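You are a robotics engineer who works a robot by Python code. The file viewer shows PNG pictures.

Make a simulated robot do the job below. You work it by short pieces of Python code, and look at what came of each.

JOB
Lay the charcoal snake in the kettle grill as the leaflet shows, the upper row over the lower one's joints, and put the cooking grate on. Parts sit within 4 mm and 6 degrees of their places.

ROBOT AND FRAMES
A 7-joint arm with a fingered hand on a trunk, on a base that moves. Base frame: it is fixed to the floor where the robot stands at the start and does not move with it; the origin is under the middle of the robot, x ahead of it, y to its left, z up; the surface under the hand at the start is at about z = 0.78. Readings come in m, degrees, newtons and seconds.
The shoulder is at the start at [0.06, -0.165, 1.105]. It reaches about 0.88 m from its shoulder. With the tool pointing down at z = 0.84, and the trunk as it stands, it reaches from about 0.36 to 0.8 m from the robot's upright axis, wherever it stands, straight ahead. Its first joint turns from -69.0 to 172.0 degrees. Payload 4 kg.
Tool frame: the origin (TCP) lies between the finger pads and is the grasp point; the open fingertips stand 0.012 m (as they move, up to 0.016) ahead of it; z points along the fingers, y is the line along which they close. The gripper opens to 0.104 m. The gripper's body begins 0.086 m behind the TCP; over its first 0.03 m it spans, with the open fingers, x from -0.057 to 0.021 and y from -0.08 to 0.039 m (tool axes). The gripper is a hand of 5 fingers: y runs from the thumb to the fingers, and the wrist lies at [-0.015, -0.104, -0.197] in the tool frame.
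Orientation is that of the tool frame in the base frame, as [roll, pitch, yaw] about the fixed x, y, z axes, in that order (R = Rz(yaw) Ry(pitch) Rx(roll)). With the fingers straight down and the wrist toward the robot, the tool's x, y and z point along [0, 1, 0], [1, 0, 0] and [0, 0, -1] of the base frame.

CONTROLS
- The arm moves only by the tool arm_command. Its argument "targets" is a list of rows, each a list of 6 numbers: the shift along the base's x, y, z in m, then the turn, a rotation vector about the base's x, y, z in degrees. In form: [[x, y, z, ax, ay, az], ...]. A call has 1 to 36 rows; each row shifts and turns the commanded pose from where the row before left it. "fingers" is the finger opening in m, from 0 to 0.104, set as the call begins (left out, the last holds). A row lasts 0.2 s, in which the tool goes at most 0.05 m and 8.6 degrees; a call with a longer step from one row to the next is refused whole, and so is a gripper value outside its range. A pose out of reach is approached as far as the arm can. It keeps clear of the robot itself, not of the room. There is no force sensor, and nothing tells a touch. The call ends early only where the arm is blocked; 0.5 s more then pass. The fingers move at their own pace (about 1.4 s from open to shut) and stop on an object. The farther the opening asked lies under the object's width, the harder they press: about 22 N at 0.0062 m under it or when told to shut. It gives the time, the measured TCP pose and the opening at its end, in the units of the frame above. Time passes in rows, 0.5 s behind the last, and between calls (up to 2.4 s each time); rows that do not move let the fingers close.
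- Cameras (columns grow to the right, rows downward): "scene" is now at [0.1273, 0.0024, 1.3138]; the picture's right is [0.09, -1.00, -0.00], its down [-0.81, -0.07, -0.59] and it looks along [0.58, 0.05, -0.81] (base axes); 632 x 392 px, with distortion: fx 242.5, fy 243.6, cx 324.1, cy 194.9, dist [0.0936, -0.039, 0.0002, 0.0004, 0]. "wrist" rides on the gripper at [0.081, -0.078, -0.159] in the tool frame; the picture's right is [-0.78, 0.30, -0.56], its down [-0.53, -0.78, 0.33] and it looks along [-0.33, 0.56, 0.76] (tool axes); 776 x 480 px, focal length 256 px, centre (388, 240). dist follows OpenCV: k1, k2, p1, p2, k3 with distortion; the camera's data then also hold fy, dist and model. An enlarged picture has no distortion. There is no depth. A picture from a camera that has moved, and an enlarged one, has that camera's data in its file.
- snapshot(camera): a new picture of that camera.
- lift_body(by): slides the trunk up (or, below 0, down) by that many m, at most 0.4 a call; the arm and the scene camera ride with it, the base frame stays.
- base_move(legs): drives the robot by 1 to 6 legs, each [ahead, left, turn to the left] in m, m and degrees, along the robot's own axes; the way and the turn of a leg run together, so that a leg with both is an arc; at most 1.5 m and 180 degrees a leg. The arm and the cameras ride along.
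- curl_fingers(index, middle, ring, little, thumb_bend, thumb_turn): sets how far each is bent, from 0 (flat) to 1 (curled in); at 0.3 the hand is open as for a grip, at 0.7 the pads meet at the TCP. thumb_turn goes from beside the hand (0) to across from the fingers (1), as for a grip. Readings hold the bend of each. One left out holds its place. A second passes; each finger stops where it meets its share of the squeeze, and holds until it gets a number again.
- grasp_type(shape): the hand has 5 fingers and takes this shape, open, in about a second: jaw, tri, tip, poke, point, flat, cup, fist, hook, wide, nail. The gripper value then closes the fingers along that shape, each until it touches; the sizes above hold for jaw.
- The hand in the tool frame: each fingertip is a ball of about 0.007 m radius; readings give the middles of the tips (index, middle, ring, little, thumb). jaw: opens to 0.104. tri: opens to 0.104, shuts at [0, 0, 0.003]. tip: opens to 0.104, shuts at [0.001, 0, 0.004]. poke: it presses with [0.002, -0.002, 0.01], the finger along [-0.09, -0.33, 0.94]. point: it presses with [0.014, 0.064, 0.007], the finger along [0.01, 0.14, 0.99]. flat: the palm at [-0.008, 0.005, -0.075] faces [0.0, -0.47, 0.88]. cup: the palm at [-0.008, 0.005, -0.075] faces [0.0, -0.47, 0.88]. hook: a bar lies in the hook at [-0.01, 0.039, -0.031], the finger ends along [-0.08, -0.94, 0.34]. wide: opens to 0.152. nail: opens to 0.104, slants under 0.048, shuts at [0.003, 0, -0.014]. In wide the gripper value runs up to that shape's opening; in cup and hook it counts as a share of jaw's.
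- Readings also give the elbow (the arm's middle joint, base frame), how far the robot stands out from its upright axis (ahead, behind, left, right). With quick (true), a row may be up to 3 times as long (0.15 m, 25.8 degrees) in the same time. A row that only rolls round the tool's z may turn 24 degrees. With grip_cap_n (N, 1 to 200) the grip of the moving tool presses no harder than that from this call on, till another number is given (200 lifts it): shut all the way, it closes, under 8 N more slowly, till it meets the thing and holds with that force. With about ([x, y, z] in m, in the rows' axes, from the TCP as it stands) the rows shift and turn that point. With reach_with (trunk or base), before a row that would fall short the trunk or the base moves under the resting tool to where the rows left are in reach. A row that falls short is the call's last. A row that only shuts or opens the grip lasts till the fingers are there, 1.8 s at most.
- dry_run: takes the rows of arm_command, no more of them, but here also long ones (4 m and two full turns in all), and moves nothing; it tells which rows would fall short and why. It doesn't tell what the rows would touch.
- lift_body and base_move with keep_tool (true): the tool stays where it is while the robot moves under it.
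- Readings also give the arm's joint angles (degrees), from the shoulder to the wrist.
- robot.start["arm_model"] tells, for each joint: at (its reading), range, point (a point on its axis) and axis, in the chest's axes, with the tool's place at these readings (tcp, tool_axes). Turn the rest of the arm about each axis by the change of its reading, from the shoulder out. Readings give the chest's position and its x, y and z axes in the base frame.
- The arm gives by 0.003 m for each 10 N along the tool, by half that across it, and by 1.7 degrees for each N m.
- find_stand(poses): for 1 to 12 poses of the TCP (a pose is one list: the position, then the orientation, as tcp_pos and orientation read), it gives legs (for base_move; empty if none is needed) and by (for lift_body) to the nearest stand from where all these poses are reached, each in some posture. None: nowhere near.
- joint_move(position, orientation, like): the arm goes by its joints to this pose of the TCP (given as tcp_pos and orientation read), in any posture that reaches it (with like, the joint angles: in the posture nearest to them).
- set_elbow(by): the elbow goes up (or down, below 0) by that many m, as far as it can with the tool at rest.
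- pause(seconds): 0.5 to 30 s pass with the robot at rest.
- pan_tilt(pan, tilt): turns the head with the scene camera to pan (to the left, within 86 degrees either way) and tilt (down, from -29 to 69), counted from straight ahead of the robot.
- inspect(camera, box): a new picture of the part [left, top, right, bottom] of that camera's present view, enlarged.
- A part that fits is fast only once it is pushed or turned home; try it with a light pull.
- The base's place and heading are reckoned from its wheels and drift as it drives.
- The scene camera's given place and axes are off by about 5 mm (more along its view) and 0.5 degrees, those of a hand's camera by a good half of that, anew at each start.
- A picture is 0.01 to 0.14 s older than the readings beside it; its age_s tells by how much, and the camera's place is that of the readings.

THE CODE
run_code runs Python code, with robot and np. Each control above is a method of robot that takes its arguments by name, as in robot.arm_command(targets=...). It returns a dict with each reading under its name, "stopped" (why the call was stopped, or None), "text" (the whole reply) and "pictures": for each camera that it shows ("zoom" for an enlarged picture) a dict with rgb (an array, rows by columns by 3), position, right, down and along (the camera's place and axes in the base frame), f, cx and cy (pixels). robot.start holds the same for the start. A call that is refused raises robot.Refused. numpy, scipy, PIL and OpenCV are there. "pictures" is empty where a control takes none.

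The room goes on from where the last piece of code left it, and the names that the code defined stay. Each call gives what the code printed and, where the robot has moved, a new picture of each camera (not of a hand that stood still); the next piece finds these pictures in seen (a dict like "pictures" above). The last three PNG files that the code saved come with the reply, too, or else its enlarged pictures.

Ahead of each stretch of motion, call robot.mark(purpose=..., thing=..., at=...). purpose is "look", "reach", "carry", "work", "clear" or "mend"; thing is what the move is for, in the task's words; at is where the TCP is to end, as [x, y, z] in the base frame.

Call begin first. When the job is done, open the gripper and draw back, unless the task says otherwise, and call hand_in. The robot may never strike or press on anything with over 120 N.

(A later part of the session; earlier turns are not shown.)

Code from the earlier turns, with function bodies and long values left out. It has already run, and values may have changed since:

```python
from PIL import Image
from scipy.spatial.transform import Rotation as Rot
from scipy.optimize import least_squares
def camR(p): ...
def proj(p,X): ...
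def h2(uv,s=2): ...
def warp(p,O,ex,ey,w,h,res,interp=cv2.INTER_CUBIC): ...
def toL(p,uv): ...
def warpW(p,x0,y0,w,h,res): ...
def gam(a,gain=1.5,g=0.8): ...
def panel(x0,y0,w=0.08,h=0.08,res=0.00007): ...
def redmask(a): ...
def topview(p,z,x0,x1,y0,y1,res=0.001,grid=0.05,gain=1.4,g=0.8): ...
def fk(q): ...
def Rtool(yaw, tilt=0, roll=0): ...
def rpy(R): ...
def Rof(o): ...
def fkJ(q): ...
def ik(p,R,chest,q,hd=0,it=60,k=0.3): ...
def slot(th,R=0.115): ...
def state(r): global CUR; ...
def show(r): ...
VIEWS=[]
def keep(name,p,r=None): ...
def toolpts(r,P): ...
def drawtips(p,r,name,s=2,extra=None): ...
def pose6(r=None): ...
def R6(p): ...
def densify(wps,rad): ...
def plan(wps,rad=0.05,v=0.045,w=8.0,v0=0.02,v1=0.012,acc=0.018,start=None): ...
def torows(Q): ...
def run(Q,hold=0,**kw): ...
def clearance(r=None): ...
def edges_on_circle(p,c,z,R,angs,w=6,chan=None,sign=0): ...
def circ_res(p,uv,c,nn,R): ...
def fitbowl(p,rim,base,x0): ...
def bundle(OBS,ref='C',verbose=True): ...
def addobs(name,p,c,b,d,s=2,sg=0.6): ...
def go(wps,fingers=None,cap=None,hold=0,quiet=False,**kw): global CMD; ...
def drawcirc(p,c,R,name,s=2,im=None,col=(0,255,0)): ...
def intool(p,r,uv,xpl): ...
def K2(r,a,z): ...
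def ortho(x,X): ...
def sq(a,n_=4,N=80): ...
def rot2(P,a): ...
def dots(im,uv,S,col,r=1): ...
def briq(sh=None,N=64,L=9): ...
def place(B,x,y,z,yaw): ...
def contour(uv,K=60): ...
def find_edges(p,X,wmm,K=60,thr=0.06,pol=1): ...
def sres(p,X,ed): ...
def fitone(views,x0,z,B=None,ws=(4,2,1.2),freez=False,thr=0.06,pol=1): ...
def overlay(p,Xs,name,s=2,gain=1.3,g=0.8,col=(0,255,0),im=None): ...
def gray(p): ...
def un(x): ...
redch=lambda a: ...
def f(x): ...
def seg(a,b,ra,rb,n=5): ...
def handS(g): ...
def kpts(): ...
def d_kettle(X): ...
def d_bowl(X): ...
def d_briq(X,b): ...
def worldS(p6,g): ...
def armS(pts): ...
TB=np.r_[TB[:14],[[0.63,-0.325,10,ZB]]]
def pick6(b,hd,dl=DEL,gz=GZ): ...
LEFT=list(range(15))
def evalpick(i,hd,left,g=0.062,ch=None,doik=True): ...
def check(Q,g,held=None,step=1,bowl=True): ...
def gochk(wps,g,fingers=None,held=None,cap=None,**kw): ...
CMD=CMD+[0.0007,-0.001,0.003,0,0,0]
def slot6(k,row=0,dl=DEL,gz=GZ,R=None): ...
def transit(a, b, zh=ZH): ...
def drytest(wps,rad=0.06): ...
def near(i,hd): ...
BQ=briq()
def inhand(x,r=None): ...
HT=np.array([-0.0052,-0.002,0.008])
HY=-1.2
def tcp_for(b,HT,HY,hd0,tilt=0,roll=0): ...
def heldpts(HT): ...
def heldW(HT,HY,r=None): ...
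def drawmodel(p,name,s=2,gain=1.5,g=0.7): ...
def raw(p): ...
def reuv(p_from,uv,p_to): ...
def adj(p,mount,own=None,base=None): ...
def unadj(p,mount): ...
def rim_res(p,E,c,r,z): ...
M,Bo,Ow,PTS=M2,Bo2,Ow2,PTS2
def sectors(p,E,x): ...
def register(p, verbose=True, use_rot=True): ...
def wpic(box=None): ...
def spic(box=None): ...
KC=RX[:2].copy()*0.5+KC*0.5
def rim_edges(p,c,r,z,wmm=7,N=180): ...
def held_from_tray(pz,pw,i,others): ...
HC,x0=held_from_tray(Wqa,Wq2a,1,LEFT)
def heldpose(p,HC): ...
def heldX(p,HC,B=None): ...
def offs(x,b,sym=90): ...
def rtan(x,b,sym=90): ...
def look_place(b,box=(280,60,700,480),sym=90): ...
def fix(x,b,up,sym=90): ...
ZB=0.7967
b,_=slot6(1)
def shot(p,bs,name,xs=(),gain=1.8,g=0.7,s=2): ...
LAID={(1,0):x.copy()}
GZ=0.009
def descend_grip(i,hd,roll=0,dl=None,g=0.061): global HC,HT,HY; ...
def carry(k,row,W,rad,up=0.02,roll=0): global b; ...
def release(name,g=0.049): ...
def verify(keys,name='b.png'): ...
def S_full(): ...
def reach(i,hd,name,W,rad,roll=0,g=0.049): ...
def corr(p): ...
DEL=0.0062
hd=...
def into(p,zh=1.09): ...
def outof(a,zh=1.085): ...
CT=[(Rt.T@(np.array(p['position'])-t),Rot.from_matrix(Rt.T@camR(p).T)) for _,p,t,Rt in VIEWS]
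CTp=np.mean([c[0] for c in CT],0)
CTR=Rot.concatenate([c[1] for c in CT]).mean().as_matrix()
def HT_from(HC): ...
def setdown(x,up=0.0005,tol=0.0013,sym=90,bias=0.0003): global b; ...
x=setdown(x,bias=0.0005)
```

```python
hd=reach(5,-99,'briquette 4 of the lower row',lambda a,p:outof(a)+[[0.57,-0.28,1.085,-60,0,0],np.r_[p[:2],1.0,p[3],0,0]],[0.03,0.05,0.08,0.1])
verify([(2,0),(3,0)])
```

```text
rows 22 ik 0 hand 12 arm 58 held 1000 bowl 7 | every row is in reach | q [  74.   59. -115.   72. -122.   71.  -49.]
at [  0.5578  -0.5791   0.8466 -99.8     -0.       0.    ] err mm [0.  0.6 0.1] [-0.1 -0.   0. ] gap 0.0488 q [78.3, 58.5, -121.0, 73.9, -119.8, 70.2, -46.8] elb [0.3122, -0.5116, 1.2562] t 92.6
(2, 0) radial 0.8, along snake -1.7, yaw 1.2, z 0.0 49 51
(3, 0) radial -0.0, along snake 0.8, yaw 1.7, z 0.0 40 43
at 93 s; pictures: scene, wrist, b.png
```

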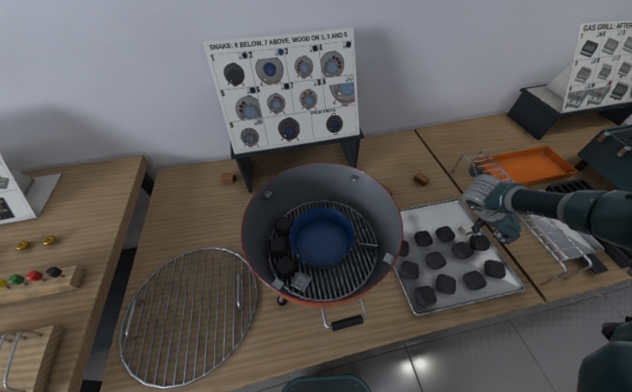

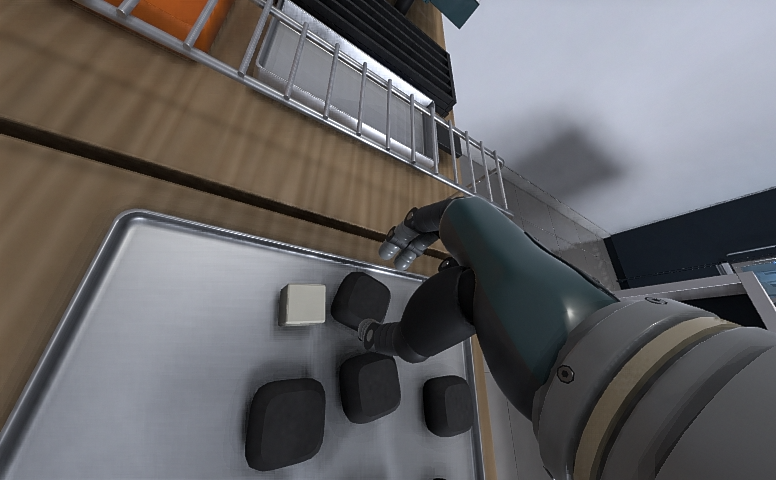

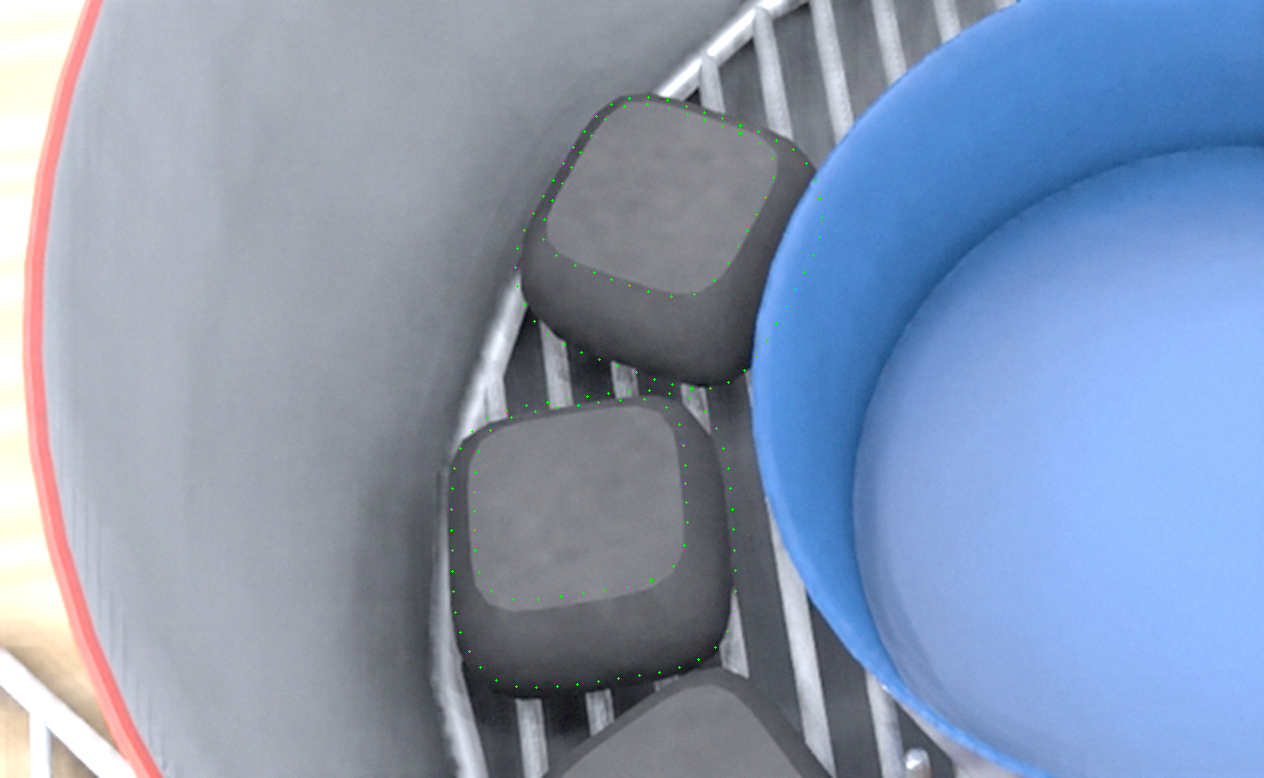

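```python
DEL=0.0095; GZ=0.0097
def descend_grip(i,hd,roll=0,dl=None,g=0.061,lo=0.0078,hi=0.013):
    global HC,HT,HY
    dl=DEL if dl is None else dl
    def local(pz,pw):
        dz=[]
        for j in LEFT:
            uv=proj(pw,TB[j,[0,1,3]])[0]
            if j!=i and 60<uv[0]<716 and 60<uv[1]<420:
                x,n1,n2=fitone([pw],TB[j],ZB,freez=True)
                if n1>=46: dz.append(x[3]-ZB)
        dzm=np.clip(np.median(dz),-0.003,0.003) if dz else -0.0008
        x,n1,n2=fitone([pz],TB[i],ZB+dzm,ws=(5,3,1.5)); print('  dz',np.round(np.array(dz)*1e3,1),'fit',n1,n2,np.round((x-TB[i])*[1e3,1e3,1,1e3],1))
        if n1<22 or np.abs(x[:2]-TB[i,:2]).max()>0.007: raise RuntimeError('bad fit')
        R=camR(pz); return x,(R@Rot.from_euler('z',x[2],degrees=True).as_matrix(),R@(x[[0,1,3]]-pz['position']))
    x,_=local(wpic((290,220,450,370)),wpic((60,120,480,480)))
    p=pick6(x,hd,dl,GZ); p[5]=roll
    go([corr(p)],fingers=g,v=0.018,v0=0.008,v1=0.008)
    x,H_=local(wpic((300,200,470,380)),wpic((60,120,480,480))); t,_=HT_from(H_); tw=R6(CMD)@t; tl=rot2(tw[:2],-hd); print(' before closing: outward %.1f ahead %.1f below %.1f'%(-tl[1]*1e3,tl[0]*1e3,-tw[2]*1e3))
    if not(lo<-tl[1]<hi) or not(0.007<-tw[2]<0.0118):
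        go([CMD+np.r_[rot2(np.array([0.5*tl[0],tl[1]+dl]),hd),tw[2]+GZ,0,0,0]],v=0.004,v0=0.004,v1=0.004)
    r=state(robot.arm_command(targets=[[0]*6],fingers=0.03,grip_cap_n=8)); print('gap',r['finger_gap'],[r['fingertips'][k] for k in (0,1,4)])
    pz=wpic((300,200,470,380)); x,HC=local(pz,wpic((60,120,480,480))); LEFT.remove(i)
    HT,HY=HT_from(HC); HY=(x[2]-pose6()[3]+45)%90-45; print('in hand',np.round(HT*1000,1),round(HY,1))
    im=overlay(pz,[heldX(pz,HC)],None,gain=1.6,g=0.7); Image.fromarray(im).resize((776,480),Image.LANCZOS).save('c.png')
def outof(a,zh=1.085):
    o=np.r_[rot2(np.array([0.0008,0.003]),a[3]),0,0,0,0]
    return [a+o+[0,0,0.012,0,0,0],np.r_[a[:2]+o[:2],0.985+max(0,a[2]-0.94),a[3:]],np.r_[a[:2]+0.1*(KC-a[:2]),zh,a[3:]]]
Wy_cube=wpic((265,270,340,340))
descend_grip(5,hd)
x=carry(4,0,lambda a,p:[np.r_[a[:2],1.07,a[3]+5,0,0],[0.58,-0.27,1.09,-70,0,0]]+into(p),[0.14,0.08,0.05,0.03],up=0.025)
```

```text
dz [-0.2 -0.3 -1.1] fit 44 56 [-0.9  1.6  0.3 -0.3]
at [  0.5607  -0.579    0.8067 -99.8     -0.       0.    ] err mm [ 0.2 -0.4  0. ] [-0.1 -0.   0. ] gap 0.0587 q [72.7, 54.1, -120.7, 66.9, -119.0, 65.8, -46.0] elb [0.3317, -0.4965, 1.2304] t 93.7
  dz [-0.9] fit 34 40 [-1.1  1.   0.8 -0.9]
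 before closing: outward 8.9 ahead 1.7 below 10.9
gap 0.0435 [[0.0092, 0.0278, 0.004], [-0.0076, 0.0284, 0.0038], [-0.0001, -0.0289, 0.0032]]
  dz [ 0.1 -0.7] fit 23 33 [ 0.9  1.8 -8.9 -0.3]
in hand [-6.9  0.7 10.3] -8.8
rows 23 ik 0 hand 19 arm 86 held 25 bowl 31 | every row is in reach | q [  91.    2. -116.   86. -115.   89.  -45.]
at [  0.6186  -0.0125   0.963  -46.8997   0.1     -0.2   ] err mm [ 1.  -1.  -0.3] [-0.4  0.1 -0.2] gap 0.0431 q [90.4, 2.9, -115.6, 86.4, -115.7, 90.2, -44.3] elb [0.474, -0.233, 1.2999] t 100.0
0.0431 [0.0792, -0.0642, 1.3049]
reg [ 0.3  0.7 -0.5] [ 0.01  0.01 -0.  ] 71 |  -0.1  -0.0   0.0  -0.1     .     .     .     .     .     .     .     .     .     .  -0.2   0.0   0.0   0.0
held - place: radial -0.7, along snake 1.4, yaw -0.3, z 25.0
at 100 s; pictures: scene, wrist, c.png, a.png
```

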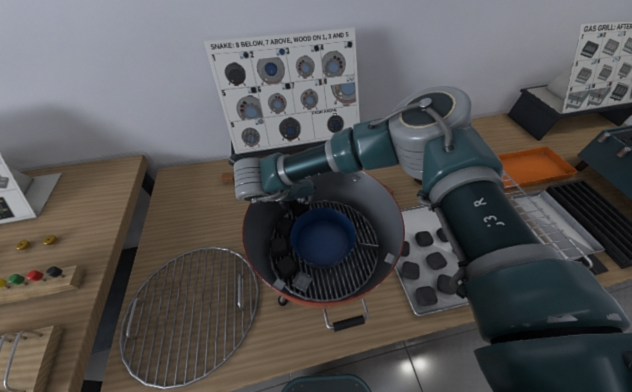

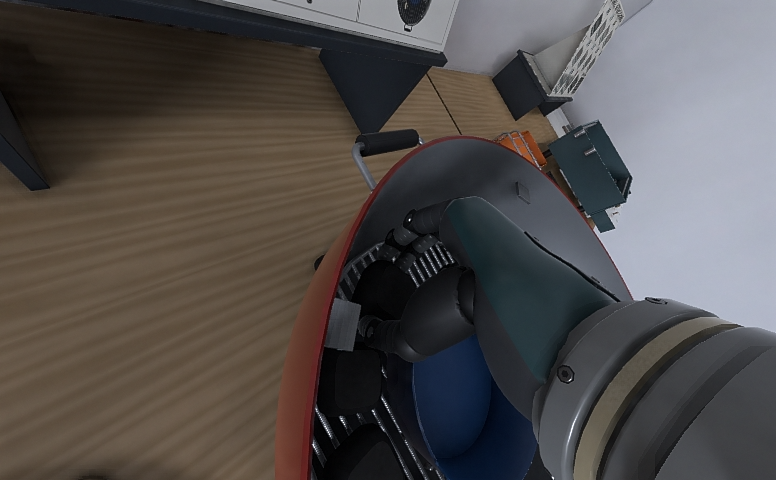

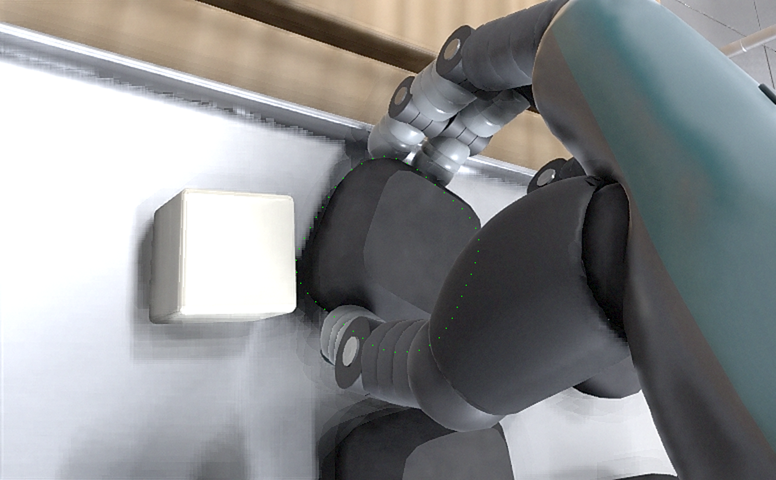

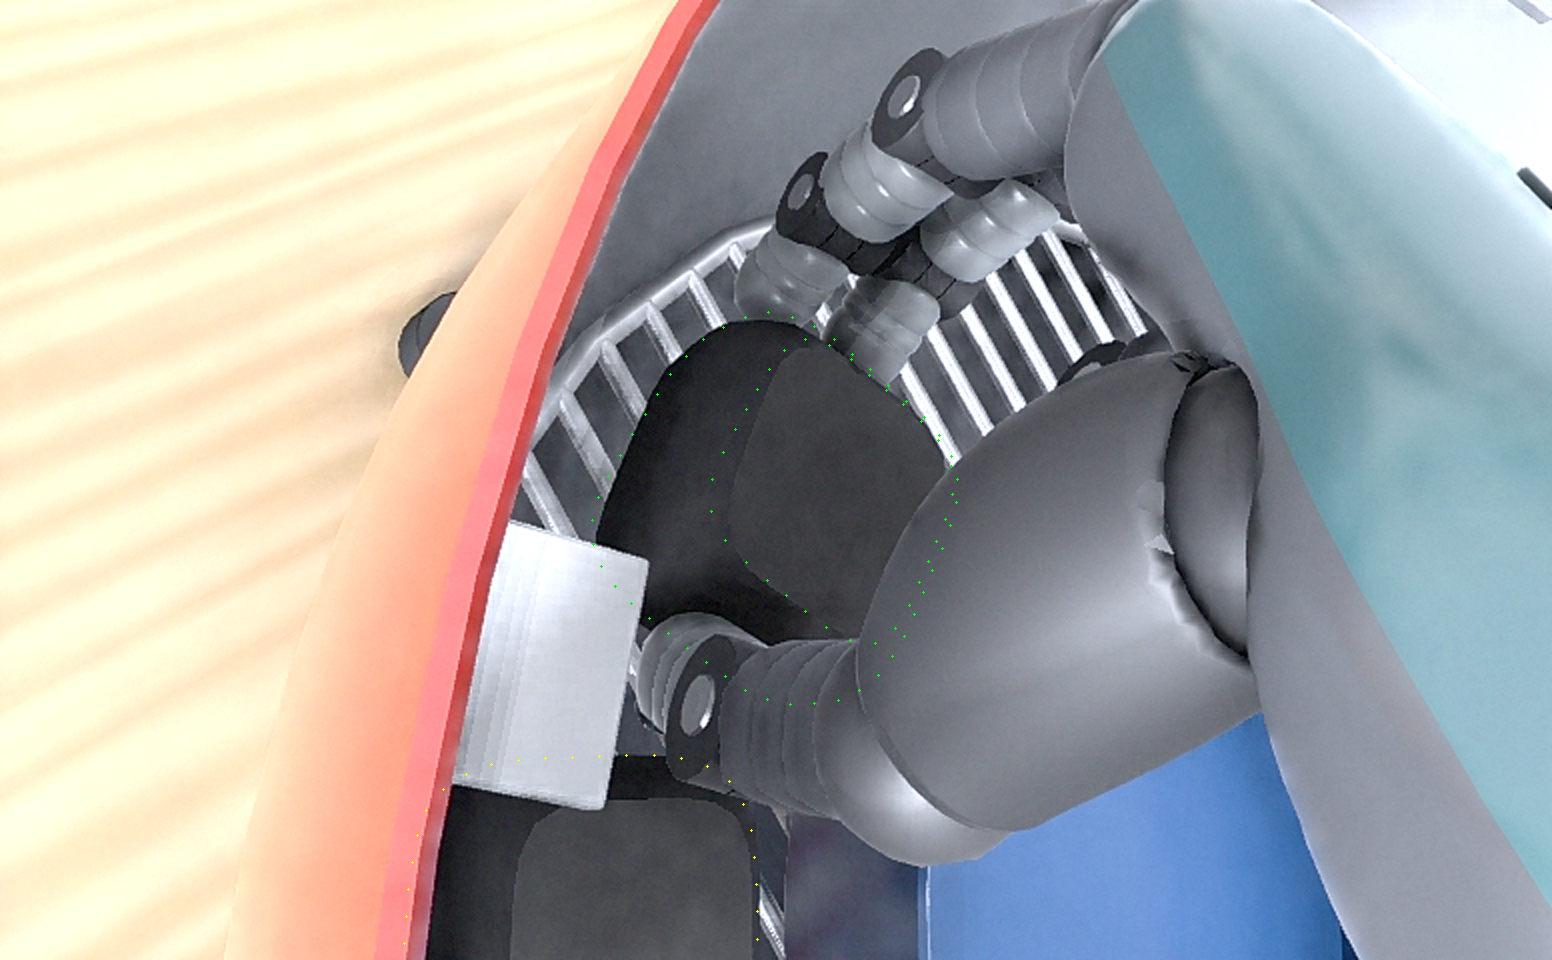

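```python
TOPC=BQ[-64:]
def fit6(pz,HC0,sil=None,top=None,auto=True,ws=(3,1.5,1.0),mask=None):
    _,Rb,t=heldpose(pz,HC0); x=np.zeros(6); ppm=pz['f']/HC0[1][2]/1000
    def pose(x): return Rot.from_rotvec(x[3:]).as_matrix()@Rb,t+x[:3]
    def manual(X,E):
        C,Nn=contour(proj(pz,X),200); i=np.argmin(np.linalg.norm(C[None]-E[:,None],axis=2),1); return E,Nn[i],ppm
    for w in ws:
        R_,t_=pose(x); XS=BQ@R_.T+t_; XT=TOPC@R_.T+t_
        es=manual(XS,np.array([h2(u) for u in sil])) if sil else find_edges(pz,XS,w,K=90,thr=0.05)
        et=manual(XT,np.array([h2(u) for u in top])) if top else find_edges(pz,XT,w,K=90,thr=0.012,pol=-1)
        def f(x):
            R_,t_=pose(x); e=np.r_[sres(pz,BQ@R_.T+t_,es),sres(pz,TOPC@R_.T+t_,et)]/0.25
            return np.r_[np.sign(e)*np.sqrt(np.log1p(e*e)),x[:2]/0.004,x[2]/0.001,x[3:]/np.radians(10)]
        s=least_squares(f,x,x_scale=[.001]*3+[.02]*3); x=s.x
    R_,t_=pose(x); C=camR(pz); print('fit6 shift',np.round(x[:3]*1e3,1),'turn',np.round(np.degrees(x[3:]),1),'n',len(es[0]),len(et[0]),'med',np.round(np.median(np.abs(s.fun[:-6])),2))
    return (C@R_,C@(t_-pz['position']))
def tiltinfo(pz,HC):
    _,Rb,t=heldpose(pz,HC); v=rot2(Rb[:2,2],-pose6()[3]); print('top leans: ahead %.1f deg, outward %.1f deg'%tuple(np.degrees(v)),'in hand',np.round(HT_from(HC)[0]*1e3,1)); return np.degrees(v)
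def showheld(pz,HC,name):
    im=overlay(pz,[heldX(pz,HC)],None,gain=2.0,g=0.7); dots(im,proj(pz,heldX(pz,HC)[-64::2]),2,(0,255,0)); Image.fromarray(im[200:800,450:1100]).resize((975,900),Image.LANCZOS).save(name)
pz=wpic((300,200,470,380))
H1=fit6(pz,HC,sil=[(597,540),(610,485),(632,435),(660,378),(690,345),(725,326),(760,321),(795,325),(830,345),(900,395),(925,425),(945,460)],top=[(790,355),(772,385),(752,430),(736,480),(731,520),(738,555),(760,578),(800,608),(835,633),(810,348)]); tiltinfo(pz,H1); showheld(pz,H1,'a.png')
H2=fit6(pz,HC,ws=(4,2,1)); tiltinfo(pz,H2); showheld(pz,H2,'b.png')
```

```text
fit6 shift [-0.5  0.8  0.2] turn [ 4.6 -3.8  6.9] n 12 10 med 0.38
top leans: ahead 1.0 deg, outward -5.7 deg in hand [-6.8 -0.3 10.1]
fit6 shift [-0.4  0.6 -0. ] turn [ 4.3 -3.5  7.7] n 49 68 med 0.44
top leans: ahead 0.9 deg, outward -5.3 deg in hand [-6.8 -0.  10.3]
at 100 s; pictures: a.png, b.png
```

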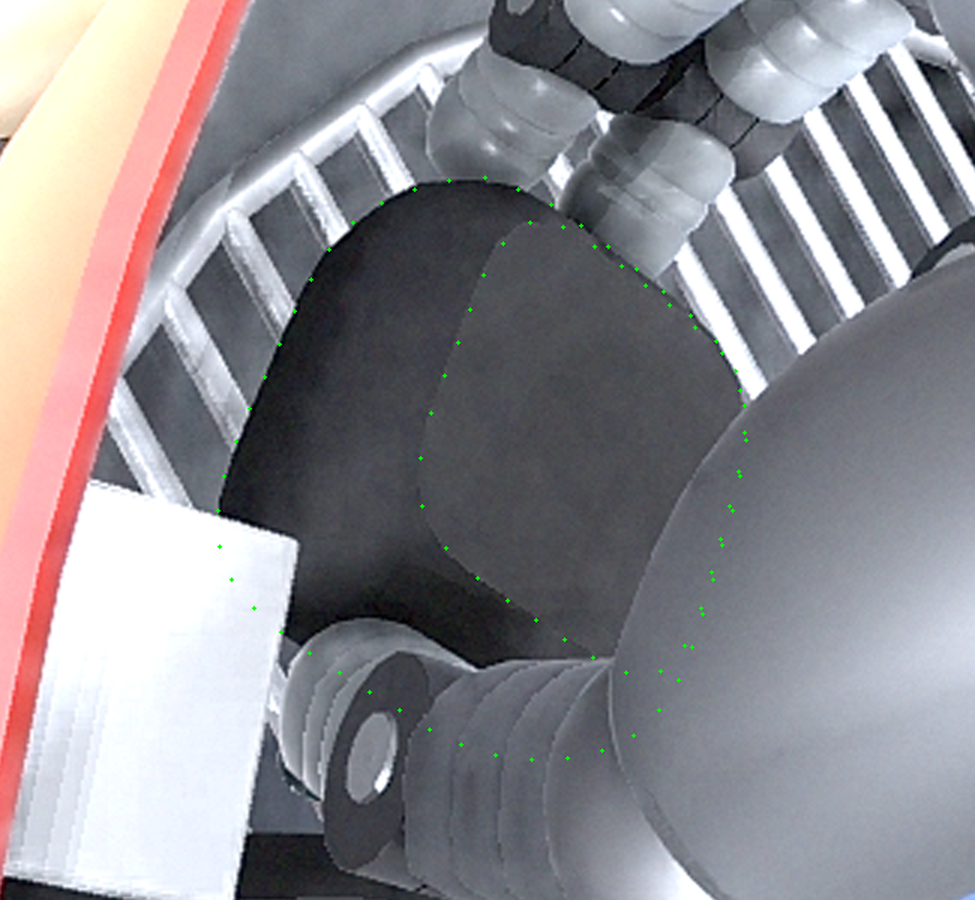

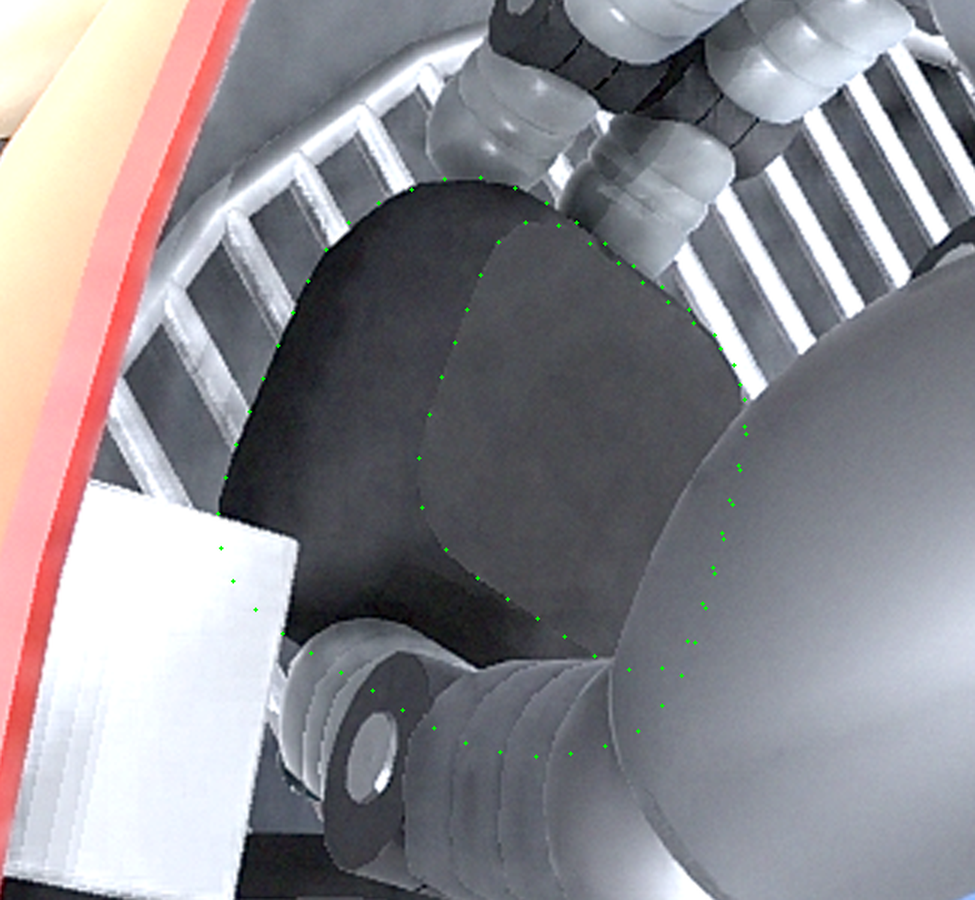

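```python
HC=H2; HALFH=0.015; BODY=BQ
def look_place(b,box=(280,60,700,480),sym=90):
    q,own=register(wpic(box),verbose=False); x,Rb,t=heldpose(q,HC)
    x[:2]=(t-HALFH*Rb[:,2])[:2]; x[3]=(BODY@Rb.T+t)[:,2].min()+HALFH
    print('held - place:',rtan(x,b,sym),'| reg',np.round(own[:3]*1e3,1)); return q,own,x
def thumbroom(x,k,row):
    t=fix(x,b,0.0005); t[:3]+=(pose6()-CMD)[:3]; Xh,r_=worldS(t,0.049)
    if (k-1,row) in LAID: print('thumb room %.1f'%((d_briq(Xh,LAID[k-1,row])-r_).min()*1e3),end=' ')
    print('kettle %.1f bowl %.1f'%((d_kettle(Xh)-r_).min()*1e3,(d_bowl(Xh)-r_).min()*1e3))
q_,own,x=look_place(b); thumbroom(x,4,0)
x=setdown(x,up=0.0,bias=0.0008); release('briquette 4 of the lower row',0.0485)
hd=reach(10,-108,'briquette 5 of the lower row',lambda a,p:outof(a)+[[0.55,-0.29,1.085,-85,0,0],np.r_[p[:2],1.0,p[3],0,0]],[0.006,0.03,0.05,0.08,0.1])
verify([(2,0),(3,0),(4,0)])
```

```text
held - place: radial 0.6, along snake 0.3, yaw 7.4, z 23.3 | reg [ 0.3  0.7 -0.5]
thumb room 0.2 kettle 14.7 bowl 10.4
at [  0.6166  -0.0119   0.9382 -54.0007   0.2      0.2   ] err mm [-0.8  0.4 -1.8] [-0.1  0.2  0.2] gap 0.0431 q [87.0, 0.5, -115.9, 81.2, -114.8, 91.7, -39.4] elb [0.4759, -0.2147, 1.2764] t 101.6
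held - place: radial 0.8, along snake -1.7, yaw 0.3, z -0.6 | reg [ 0.6  0.2 -0.2]
at [  0.618   -0.0132   0.94   -54.0007   0.2      0.2   ] err mm [-0.2  1.6 -0.7] [0.2 0.2 0.2] gap 0.0431 q [87.1, 0.8, -116.0, 81.4, -114.8, 91.7, -39.6] elb [0.4739, -0.217, 1.2806] t 102.2
held - place: radial 0.5, along snake -0.3, yaw 0.2, z 0.3 | reg [ 1.1  1.  -0.6]
released 0.0475 [[0.009, 0.0314, 0.0035], [-0.0094, 0.0309, 0.0038], [-0.0001, -0.0317, 0.0036]]
rows 22 ik 0 hand 13 arm 62 held 1000 bowl 10 | every row is in reach | q [  76.   69. -120.   85. -123.   74.  -38.]
at [   0.4736   -0.5855    0.8458 -107.6995    0.1      -0.3   ] err mm [-2.8  0.4 -1.4] [ 0.4  0.1 -0.3] gap 0.0477 q [78.8, 68.8, -122.6, 87.2, -122.5, 74.4, -36.6] elb [0.2676, -0.5389, 1.2658] t 108.7
(2, 0) radial 0.9, along snake -1.6, yaw 1.5, z 0.0 50 53
(3, 0) radial 0.1, along snake 0.8, yaw 1.7, z 0.0 34 41
(4, 0) radial -2.1, along snake 1.9, yaw 0.8, z 0.0 32 34
at 109 s; pictures: scene, wrist, b.png
```

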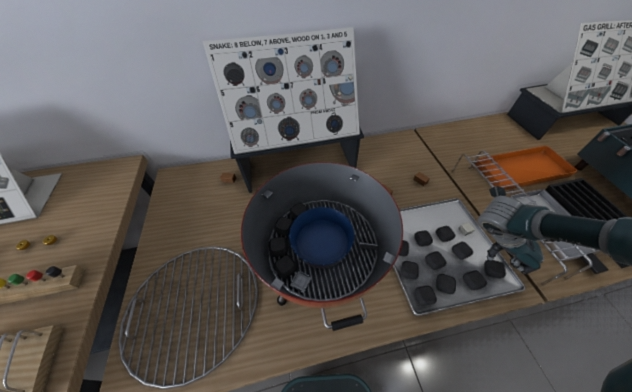

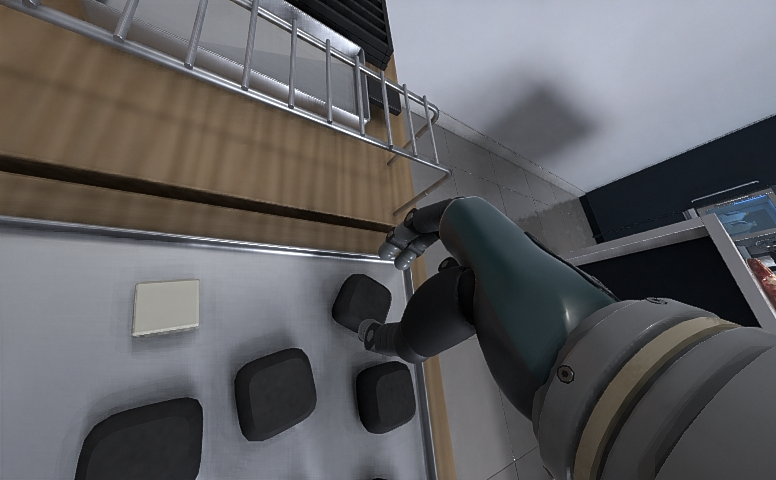

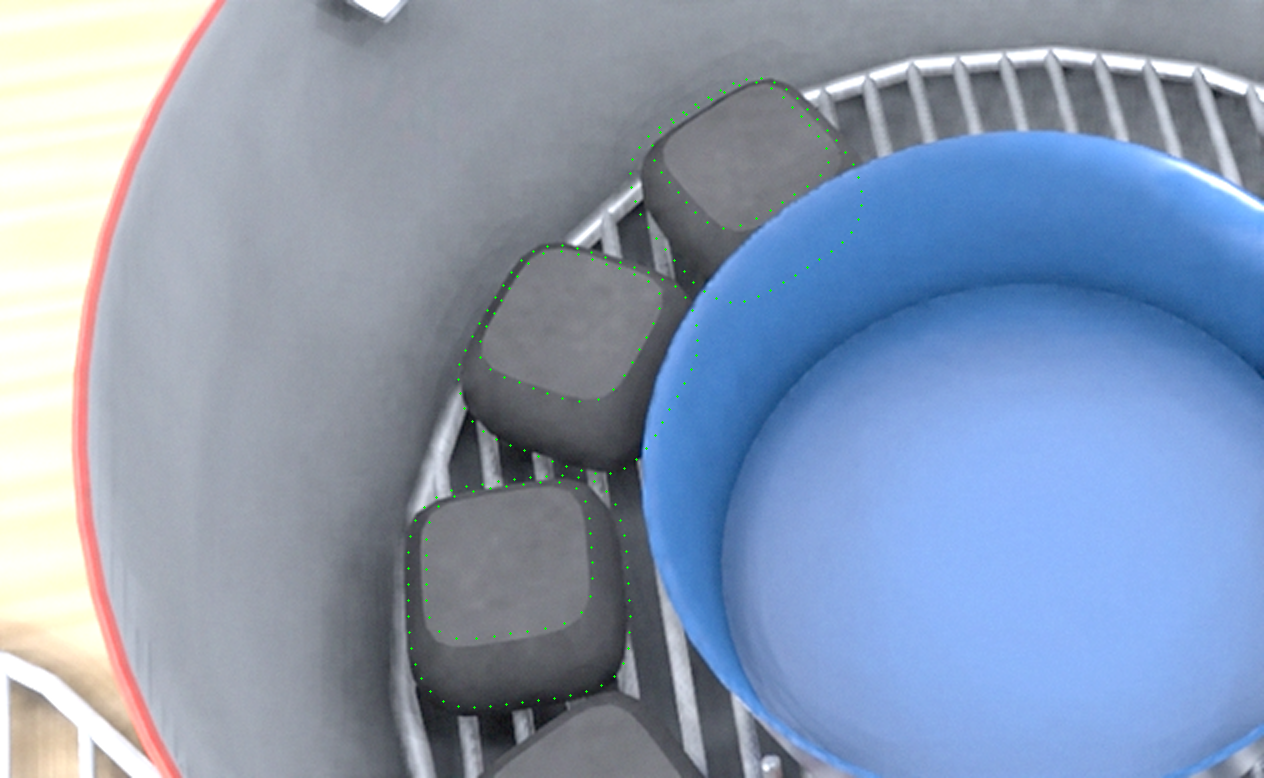

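```python
GZ=0.008
def descend_grip(i,hd,roll=0,dl=None,g=0.061,lo=0.0078,hi=0.0125):
    global HC,HT,HY
    dl=DEL if dl is None else dl
    def local(pz,pw):
        dz=[]
        for j in LEFT:
            uv=proj(pw,TB[j,[0,1,3]])[0]
            if j!=i and 60<uv[0]<716 and 60<uv[1]<420:
                x,n1,n2=fitone([pw],TB[j],ZB,freez=True)
                if n1>=46: dz.append(x[3]-ZB)
        dzm=np.clip(np.median(dz),-0.003,0.003) if dz else -0.0008
        x,n1,n2=fitone([pz],TB[i],ZB+dzm,ws=(5,3,1.5)); print('  dz',np.round(np.array(dz)*1e3,1),'fit',n1,n2,np.round((x-TB[i])*[1e3,1e3,1,1e3],1))
        if n1<22 or np.abs(x[:2]-TB[i,:2]).max()>0.007: raise RuntimeError('bad fit')
        R=camR(pz); return x,(R@Rot.from_euler('z',x[2],degrees=True).as_matrix(),R@(x[[0,1,3]]-pz['position']))
    x,_=local(wpic((290,220,450,370)),wpic((60,120,480,480)))
    p=pick6(x,hd,dl,GZ); p[5]=roll
    go([corr(p)],fingers=g,v=0.018,v0=0.008,v1=0.008)
    x,H_=local(wpic((300,200,470,380)),wpic((60,120,480,480))); t,_=HT_from(H_); tw=R6(CMD)@t; tl=rot2(tw[:2],-hd); print(' before closing: outward %.1f ahead %.1f below %.1f'%(-tl[1]*1e3,tl[0]*1e3,-tw[2]*1e3))
    if not(lo<-tl[1]<hi) or not(0.0055<-tw[2]<0.0098):
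        go([CMD+np.r_[rot2(np.array([0.5*tl[0],tl[1]+dl]),hd),tw[2]+GZ,0,0,0]],v=0.004,v0=0.004,v1=0.004)
        x,H_=local(wpic((300,200,470,380)),wpic((60,120,480,480)))
    r=state(robot.arm_command(targets=[[0]*6],fingers=0.03,grip_cap_n=8)); print('gap',r['finger_gap'],[r['fingertips'][k] for k in (0,1,4)])
    pz=wpic((300,200,470,380)); HC=fit6(pz,H_,ws=(4,2,1)); tiltinfo(pz,HC); LEFT.remove(i)
    HT,HY=HT_from(HC); HY=(heldpose(pz,HC)[0][2]-pose6()[3]+45)%90-45; print('in hand',np.round(HT*1000,1),round(HY,1))
    im=overlay(pz,[heldX(pz,HC)],None,gain=1.6,g=0.7); dots(im,proj(pz,heldX(pz,HC)[-64::2]),2,(0,255,0)); Image.fromarray(im[200:800,450:1100]).save('c.png')
def carry(k,row,W,rad,up=0.025,roll=0):
    global b,HC
    b,_=slot6(k,row); p=tcp_for(b,HT,HY,b[2]-90,roll=roll)-np.r_[0.0,0.0005,-0.0005,0,0,0]
    robot.mark(purpose='carry',thing='briquette %d of the %s row'%(k,['lower','upper'][row]),at=list(map(float,p[:3])))
    W=W(CMD.copy(),p)+[p+[0,0,up,0,0,0]]
    gochk(W,0.045,held=heldpts(HT),rad=rad,v0=0.015,v1=0.012); print(CUR['finger_gap'],CUR['chest position'])
    pz=wpic((300,200,470,380)); HC=fit6(pz,HC,ws=(3,1.5,1)); tiltinfo(pz,HC); showheld(pz,HC,'a.png')
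    q_,own,x=look_place(b); thumbroom(x,k,row)
    if (k-1,row) in LAID:
        pn=adj(wpic((290,320,440,450)),M['w'],own); v=LAID[k-1,row]; Rn_=camR(pn); H0=(Rn_@Rot.from_euler('z',v[2],degrees=True).as_matrix(),Rn_@(v[[0,1,3]]-pn['position']))
        v2=fitflat([pn],v); print('neighbour by hand camera:',rtan(v2,slot6(k-1,row)[0])); shot(pn,[slot6(k-1,row)[0]],'b.png',xs=[v2],s=1)
    return x
def fitflat(views,x0,ws=(3,1.5,1),freez=False,sil=True):
    x=np.array(x0,float); z0=x[3]
    for w in ws:
        X=lambda x,B:place(B,x[0],x[1],x[3],x[2])
        es=[find_edges(p,X(x,BQ),w,K=90,thr=0.04) for p in views]; et=[find_edges(p,X(x,TOPC),w,K=90,thr=0.012,pol=-1) for p in views]
        def f(x):
            e=np.concatenate([np.r_[sres(p,X(x,BQ),a),sres(p,X(x,TOPC),c)] for p,a,c in zip(views,es,et)])/0.25
            return np.r_[np.sign(e)*np.sqrt(np.log1p(e*e)),(x[3]-z0)*(300 if freez else 1e5)]
        x=least_squares(f,x,x_scale=[.001,.001,2,.001]).x
    return x
descend_grip(10,hd)
x=carry(5,0,lambda a,p:[np.r_[a[:2]+[0.01,0],1.07,a[3]+3,0,0],[0.56,-0.28,1.09,-95,0,0]]+into(p),[0.14,0.08,0.05,0.03])
```

```text
dz [-1.1 -0.7] fit 51 52 [-1.2 -0.1  0.2 -0.9]
at [   0.4779   -0.5857    0.8042 -107.6995    0.1      -0.3   ] err mm [ 1.2  0.2 -0.8] [ 0.4  0.1 -0.3] gap 0.0601 q [72.9, 63.9, -122.7, 80.6, -121.8, 69.1, -34.7] elb [0.2886, -0.5264, 1.2421] t 109.9
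  dz [1.1 0.3] fit 38 41 [-0.3  0.3 -0.8  0.7]
 before closing: outward 9.6 ahead -0.3 below 7.8
gap 0.0427 [[0.0073, 0.0286, 0.0039], [-0.0089, 0.0273, 0.0045], [0.0001, -0.0301, 0.0032]]
fit6 shift [0.1 0.2 0.3] turn [-1.9 -1.6 -2. ] n 51 78 med 0.5
top leans: ahead -1.3 deg, outward -2.1 deg in hand [-9.6 -0.5  7.5]
in hand [-9.6 -0.5  7.5] -3.1
rows 22 ik 0 hand 21 arm 80 held 24 bowl 30 | every row is in reach | q [  90.    2. -117.   70.  -99.   96.  -29.]
at [  0.6459  -0.069    0.9609 -82.199    0.3     -0.2   ] err mm [2.  3.3 0.4] [ 0.   0.3 -0.2] gap 0.0416 q [90.2, 1.3, -118.4, 69.7, -98.1, 96.0, -28.8] elb [0.4782, -0.2223, 1.3027] t 116.1
0.0416 [0.0788, -0.0643, 1.3056]
fit6 shift [-0.5 -0.8 -0.7] turn [1.1 1.  0.5] n 36 62 med 0.5
top leans: ahead -0.3 deg, outward -1.2 deg in hand [-10.3   0.3   8.2]
held - place: radial 2.2, along snake -2.1, yaw 0.6, z 24.5 | reg [ 0.7 -0.   0.9]
thumb room -0.2 kettle 13.3 bowl 11.7
neighbour by hand camera: radial -2.5, along snake 1.0, yaw 0.1, z 0.0
at 116 s; pictures: scene, wrist, c.png, a.png, b.png
```

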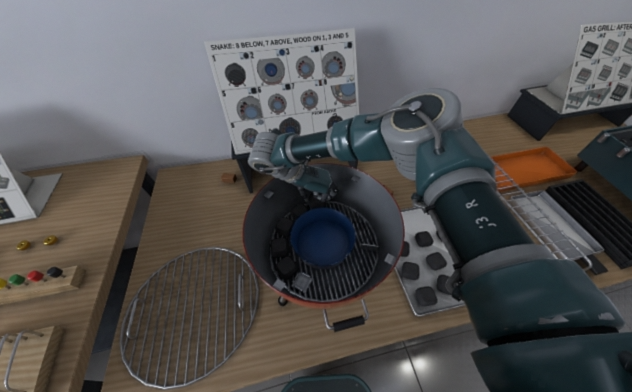

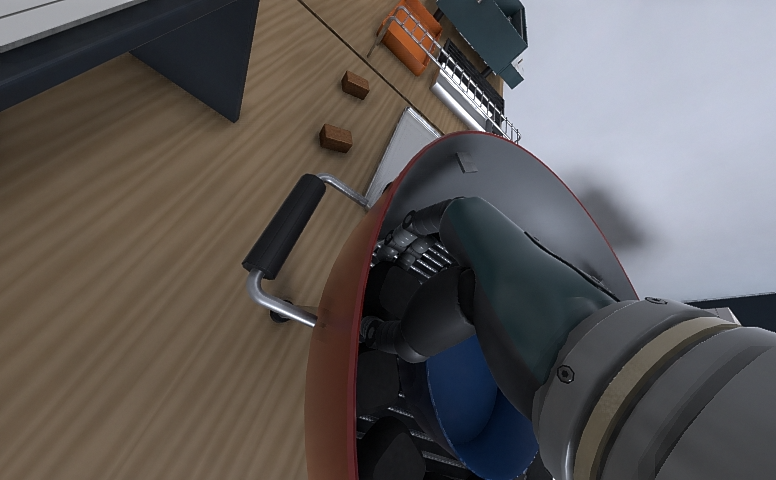

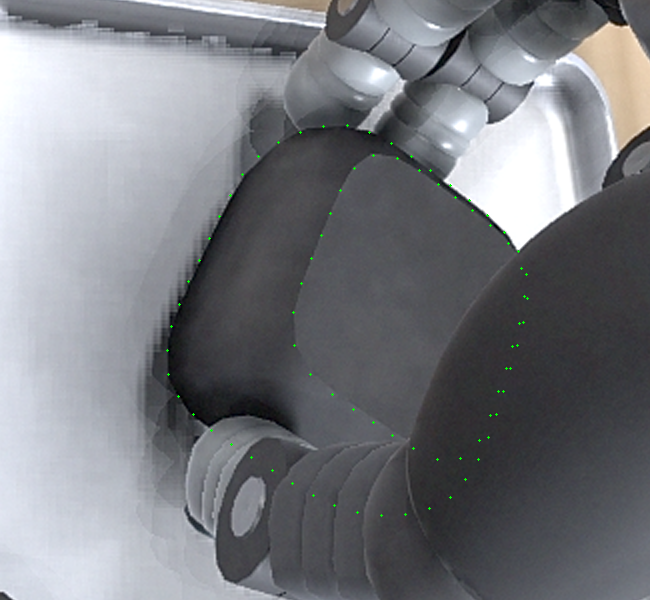

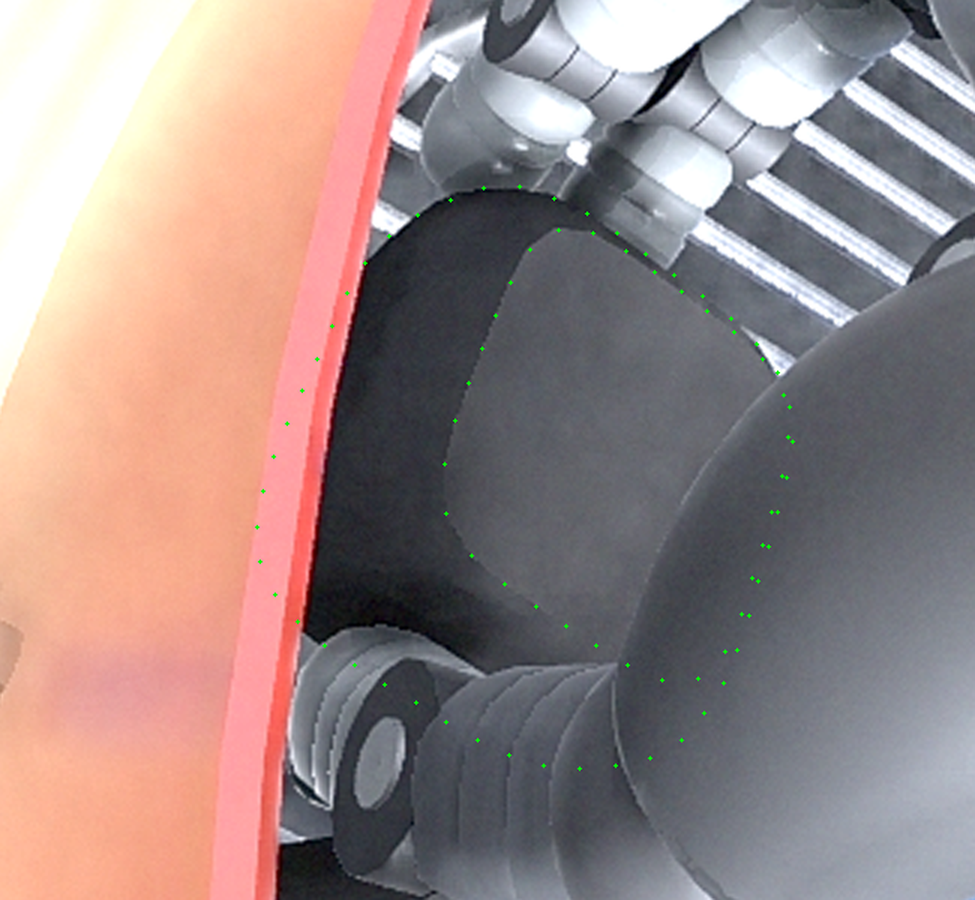

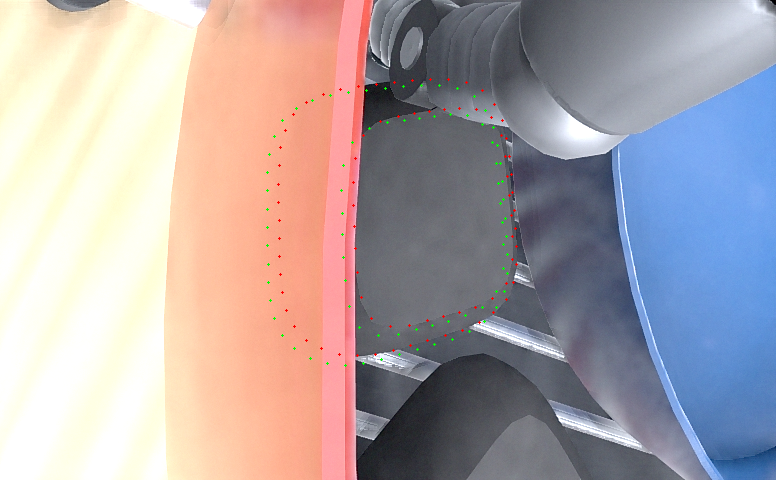

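```python
def fit6(pz,HC0,ws=(3,1.5,1.0),sz=0.0005,st=6,sxy=0.003):
    _,Rb,t=heldpose(pz,HC0); x=np.zeros(6)
    def pose(x): return Rot.from_rotvec(x[3:]).as_matrix()@Rb,t+x[:3]
    for w in ws:
        R_,t_=pose(x); es=find_edges(pz,BQ@R_.T+t_,w,K=90,thr=0.05); et=find_edges(pz,TOPC@R_.T+t_,w,K=90,thr=0.012,pol=-1)
        def f(x):
            R_,t_=pose(x); e=np.r_[sres(pz,BQ@R_.T+t_,es),sres(pz,TOPC@R_.T+t_,et)]/0.25
            return np.r_[0.5*np.sign(e)*np.sqrt(np.log1p(e*e)),x[:2]/sxy,x[2]/sz,x[3:]/np.radians(st)]
        s=least_squares(f,x,x_scale=[.001]*3+[.02]*3); x=s.x
    R_,t_=pose(x); C=camR(pz); print('fit6 shift',np.round(x[:3]*1e3,1),'turn',np.round(np.degrees(x[3:]),1),'n',len(es[0]),len(et[0]))
    return (C@R_,C@(t_-pz['position']))
HC=(HC[0],HC[1]*(1-0.002)); q_,own,x=look_place(b)
x=setdown(x,up=0.0005,bias=0.0005); release('briquette 5 of the lower row',0.0485)
for i,h_ in ((11,-76),(11,-165),(4,-76),(6,-157),(8,-163),(12,-114),(12,-204),(3,-173)): print(i,h_,np.round(np.array(evalpick(i,near(i,h_),LEFT))*1000))
hd=reach(11,-165,'briquette 6 of the lower row',lambda a,p:outof(a)+[[0.53,-0.29,1.085,-125,0,0],np.r_[p[:2],1.0,p[3]+3,0,0]],[0.006,0.03,0.05,0.08,0.1])
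def verify(keys,name='b.png'):
    Sq,own=register(spic((240,160,405,315)),verbose=False); bs=[slot6(*k)[0] for k in keys]; uv=proj(S_full(),np.array([v[[0,1,3]] for v in bs]))
    lo=uv.min(0)-16; hi=uv.max(0)+16; Sz=adj(spic([float(v) for v in (*lo,*hi)]),M['s'],own)
    for k,v in zip(keys,bs):
        x=fitflat([Sz],LAID.get(k,v),ws=(4,2,1)); print(k,rtan(x,v)); LAID[k]=x
    shot(Sz,bs,name)
verify([(3,0),(4,0),(5,0)])
```

```text
held - place: radial 2.4, along snake -2.3, yaw 0.6, z 24.9 | reg [ 0.7 -0.   0.9]
at [  0.6408  -0.0739   0.9358 -82.6995   0.1     -0.3   ] err mm [-0.9  1.4 -0.3] [ 0.1  0.1 -0.3] gap 0.0416 q [87.8, 1.1, -119.5, 68.5, -99.3, 94.4, -28.0] elb [0.4752, -0.2183, 1.28] t 117.2
held - place: radial -0.3, along snake 0.7, yaw 0.1, z 0.9 | reg [ 1.4  0.4 -0.6]
released 0.0476 [[0.0088, 0.0311, 0.0038], [-0.0086, 0.0307, 0.0054], [-0.0001, -0.0338, 0.0033]]
11 -76 [  9. 101.]
11 -165 [ 16. 145.]
4 -76 [ 5. 58.]
6 -157 [ -5. 149.]
8 -163 [-1. 64.]
12 -114 [13.  3.]
12 -204 [ 10. 114.]
3 -173 [ 5. 94.]
rows 20 ik 0 hand 14 arm 58 held 1000 bowl 10 | every row is in reach | q [  76.   62. -119.   76.  -86.   85.   -0.]
at [   0.4402   -0.5211    0.8455 -165.5997    0.2      -0.1   ] err mm [ 0.4 -0.6  0. ] [ 0.1  0.2 -0.1] gap 0.0478 q [85.6, 61.6, -130.1, 79.7, -82.3, 83.6, 1.2] elb [0.3061, -0.5213, 1.2617] t 122.9
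(3, 0) radial -0.3, along snake 0.9, yaw 0.5, z 0.0
(4, 0) radial -2.4, along snake 2.1, yaw 1.1, z 0.0
(5, 0) radial -1.0, along snake 2.5, yaw 0.9, z 0.0
at 123 s; pictures: scene, wrist, b.png
```

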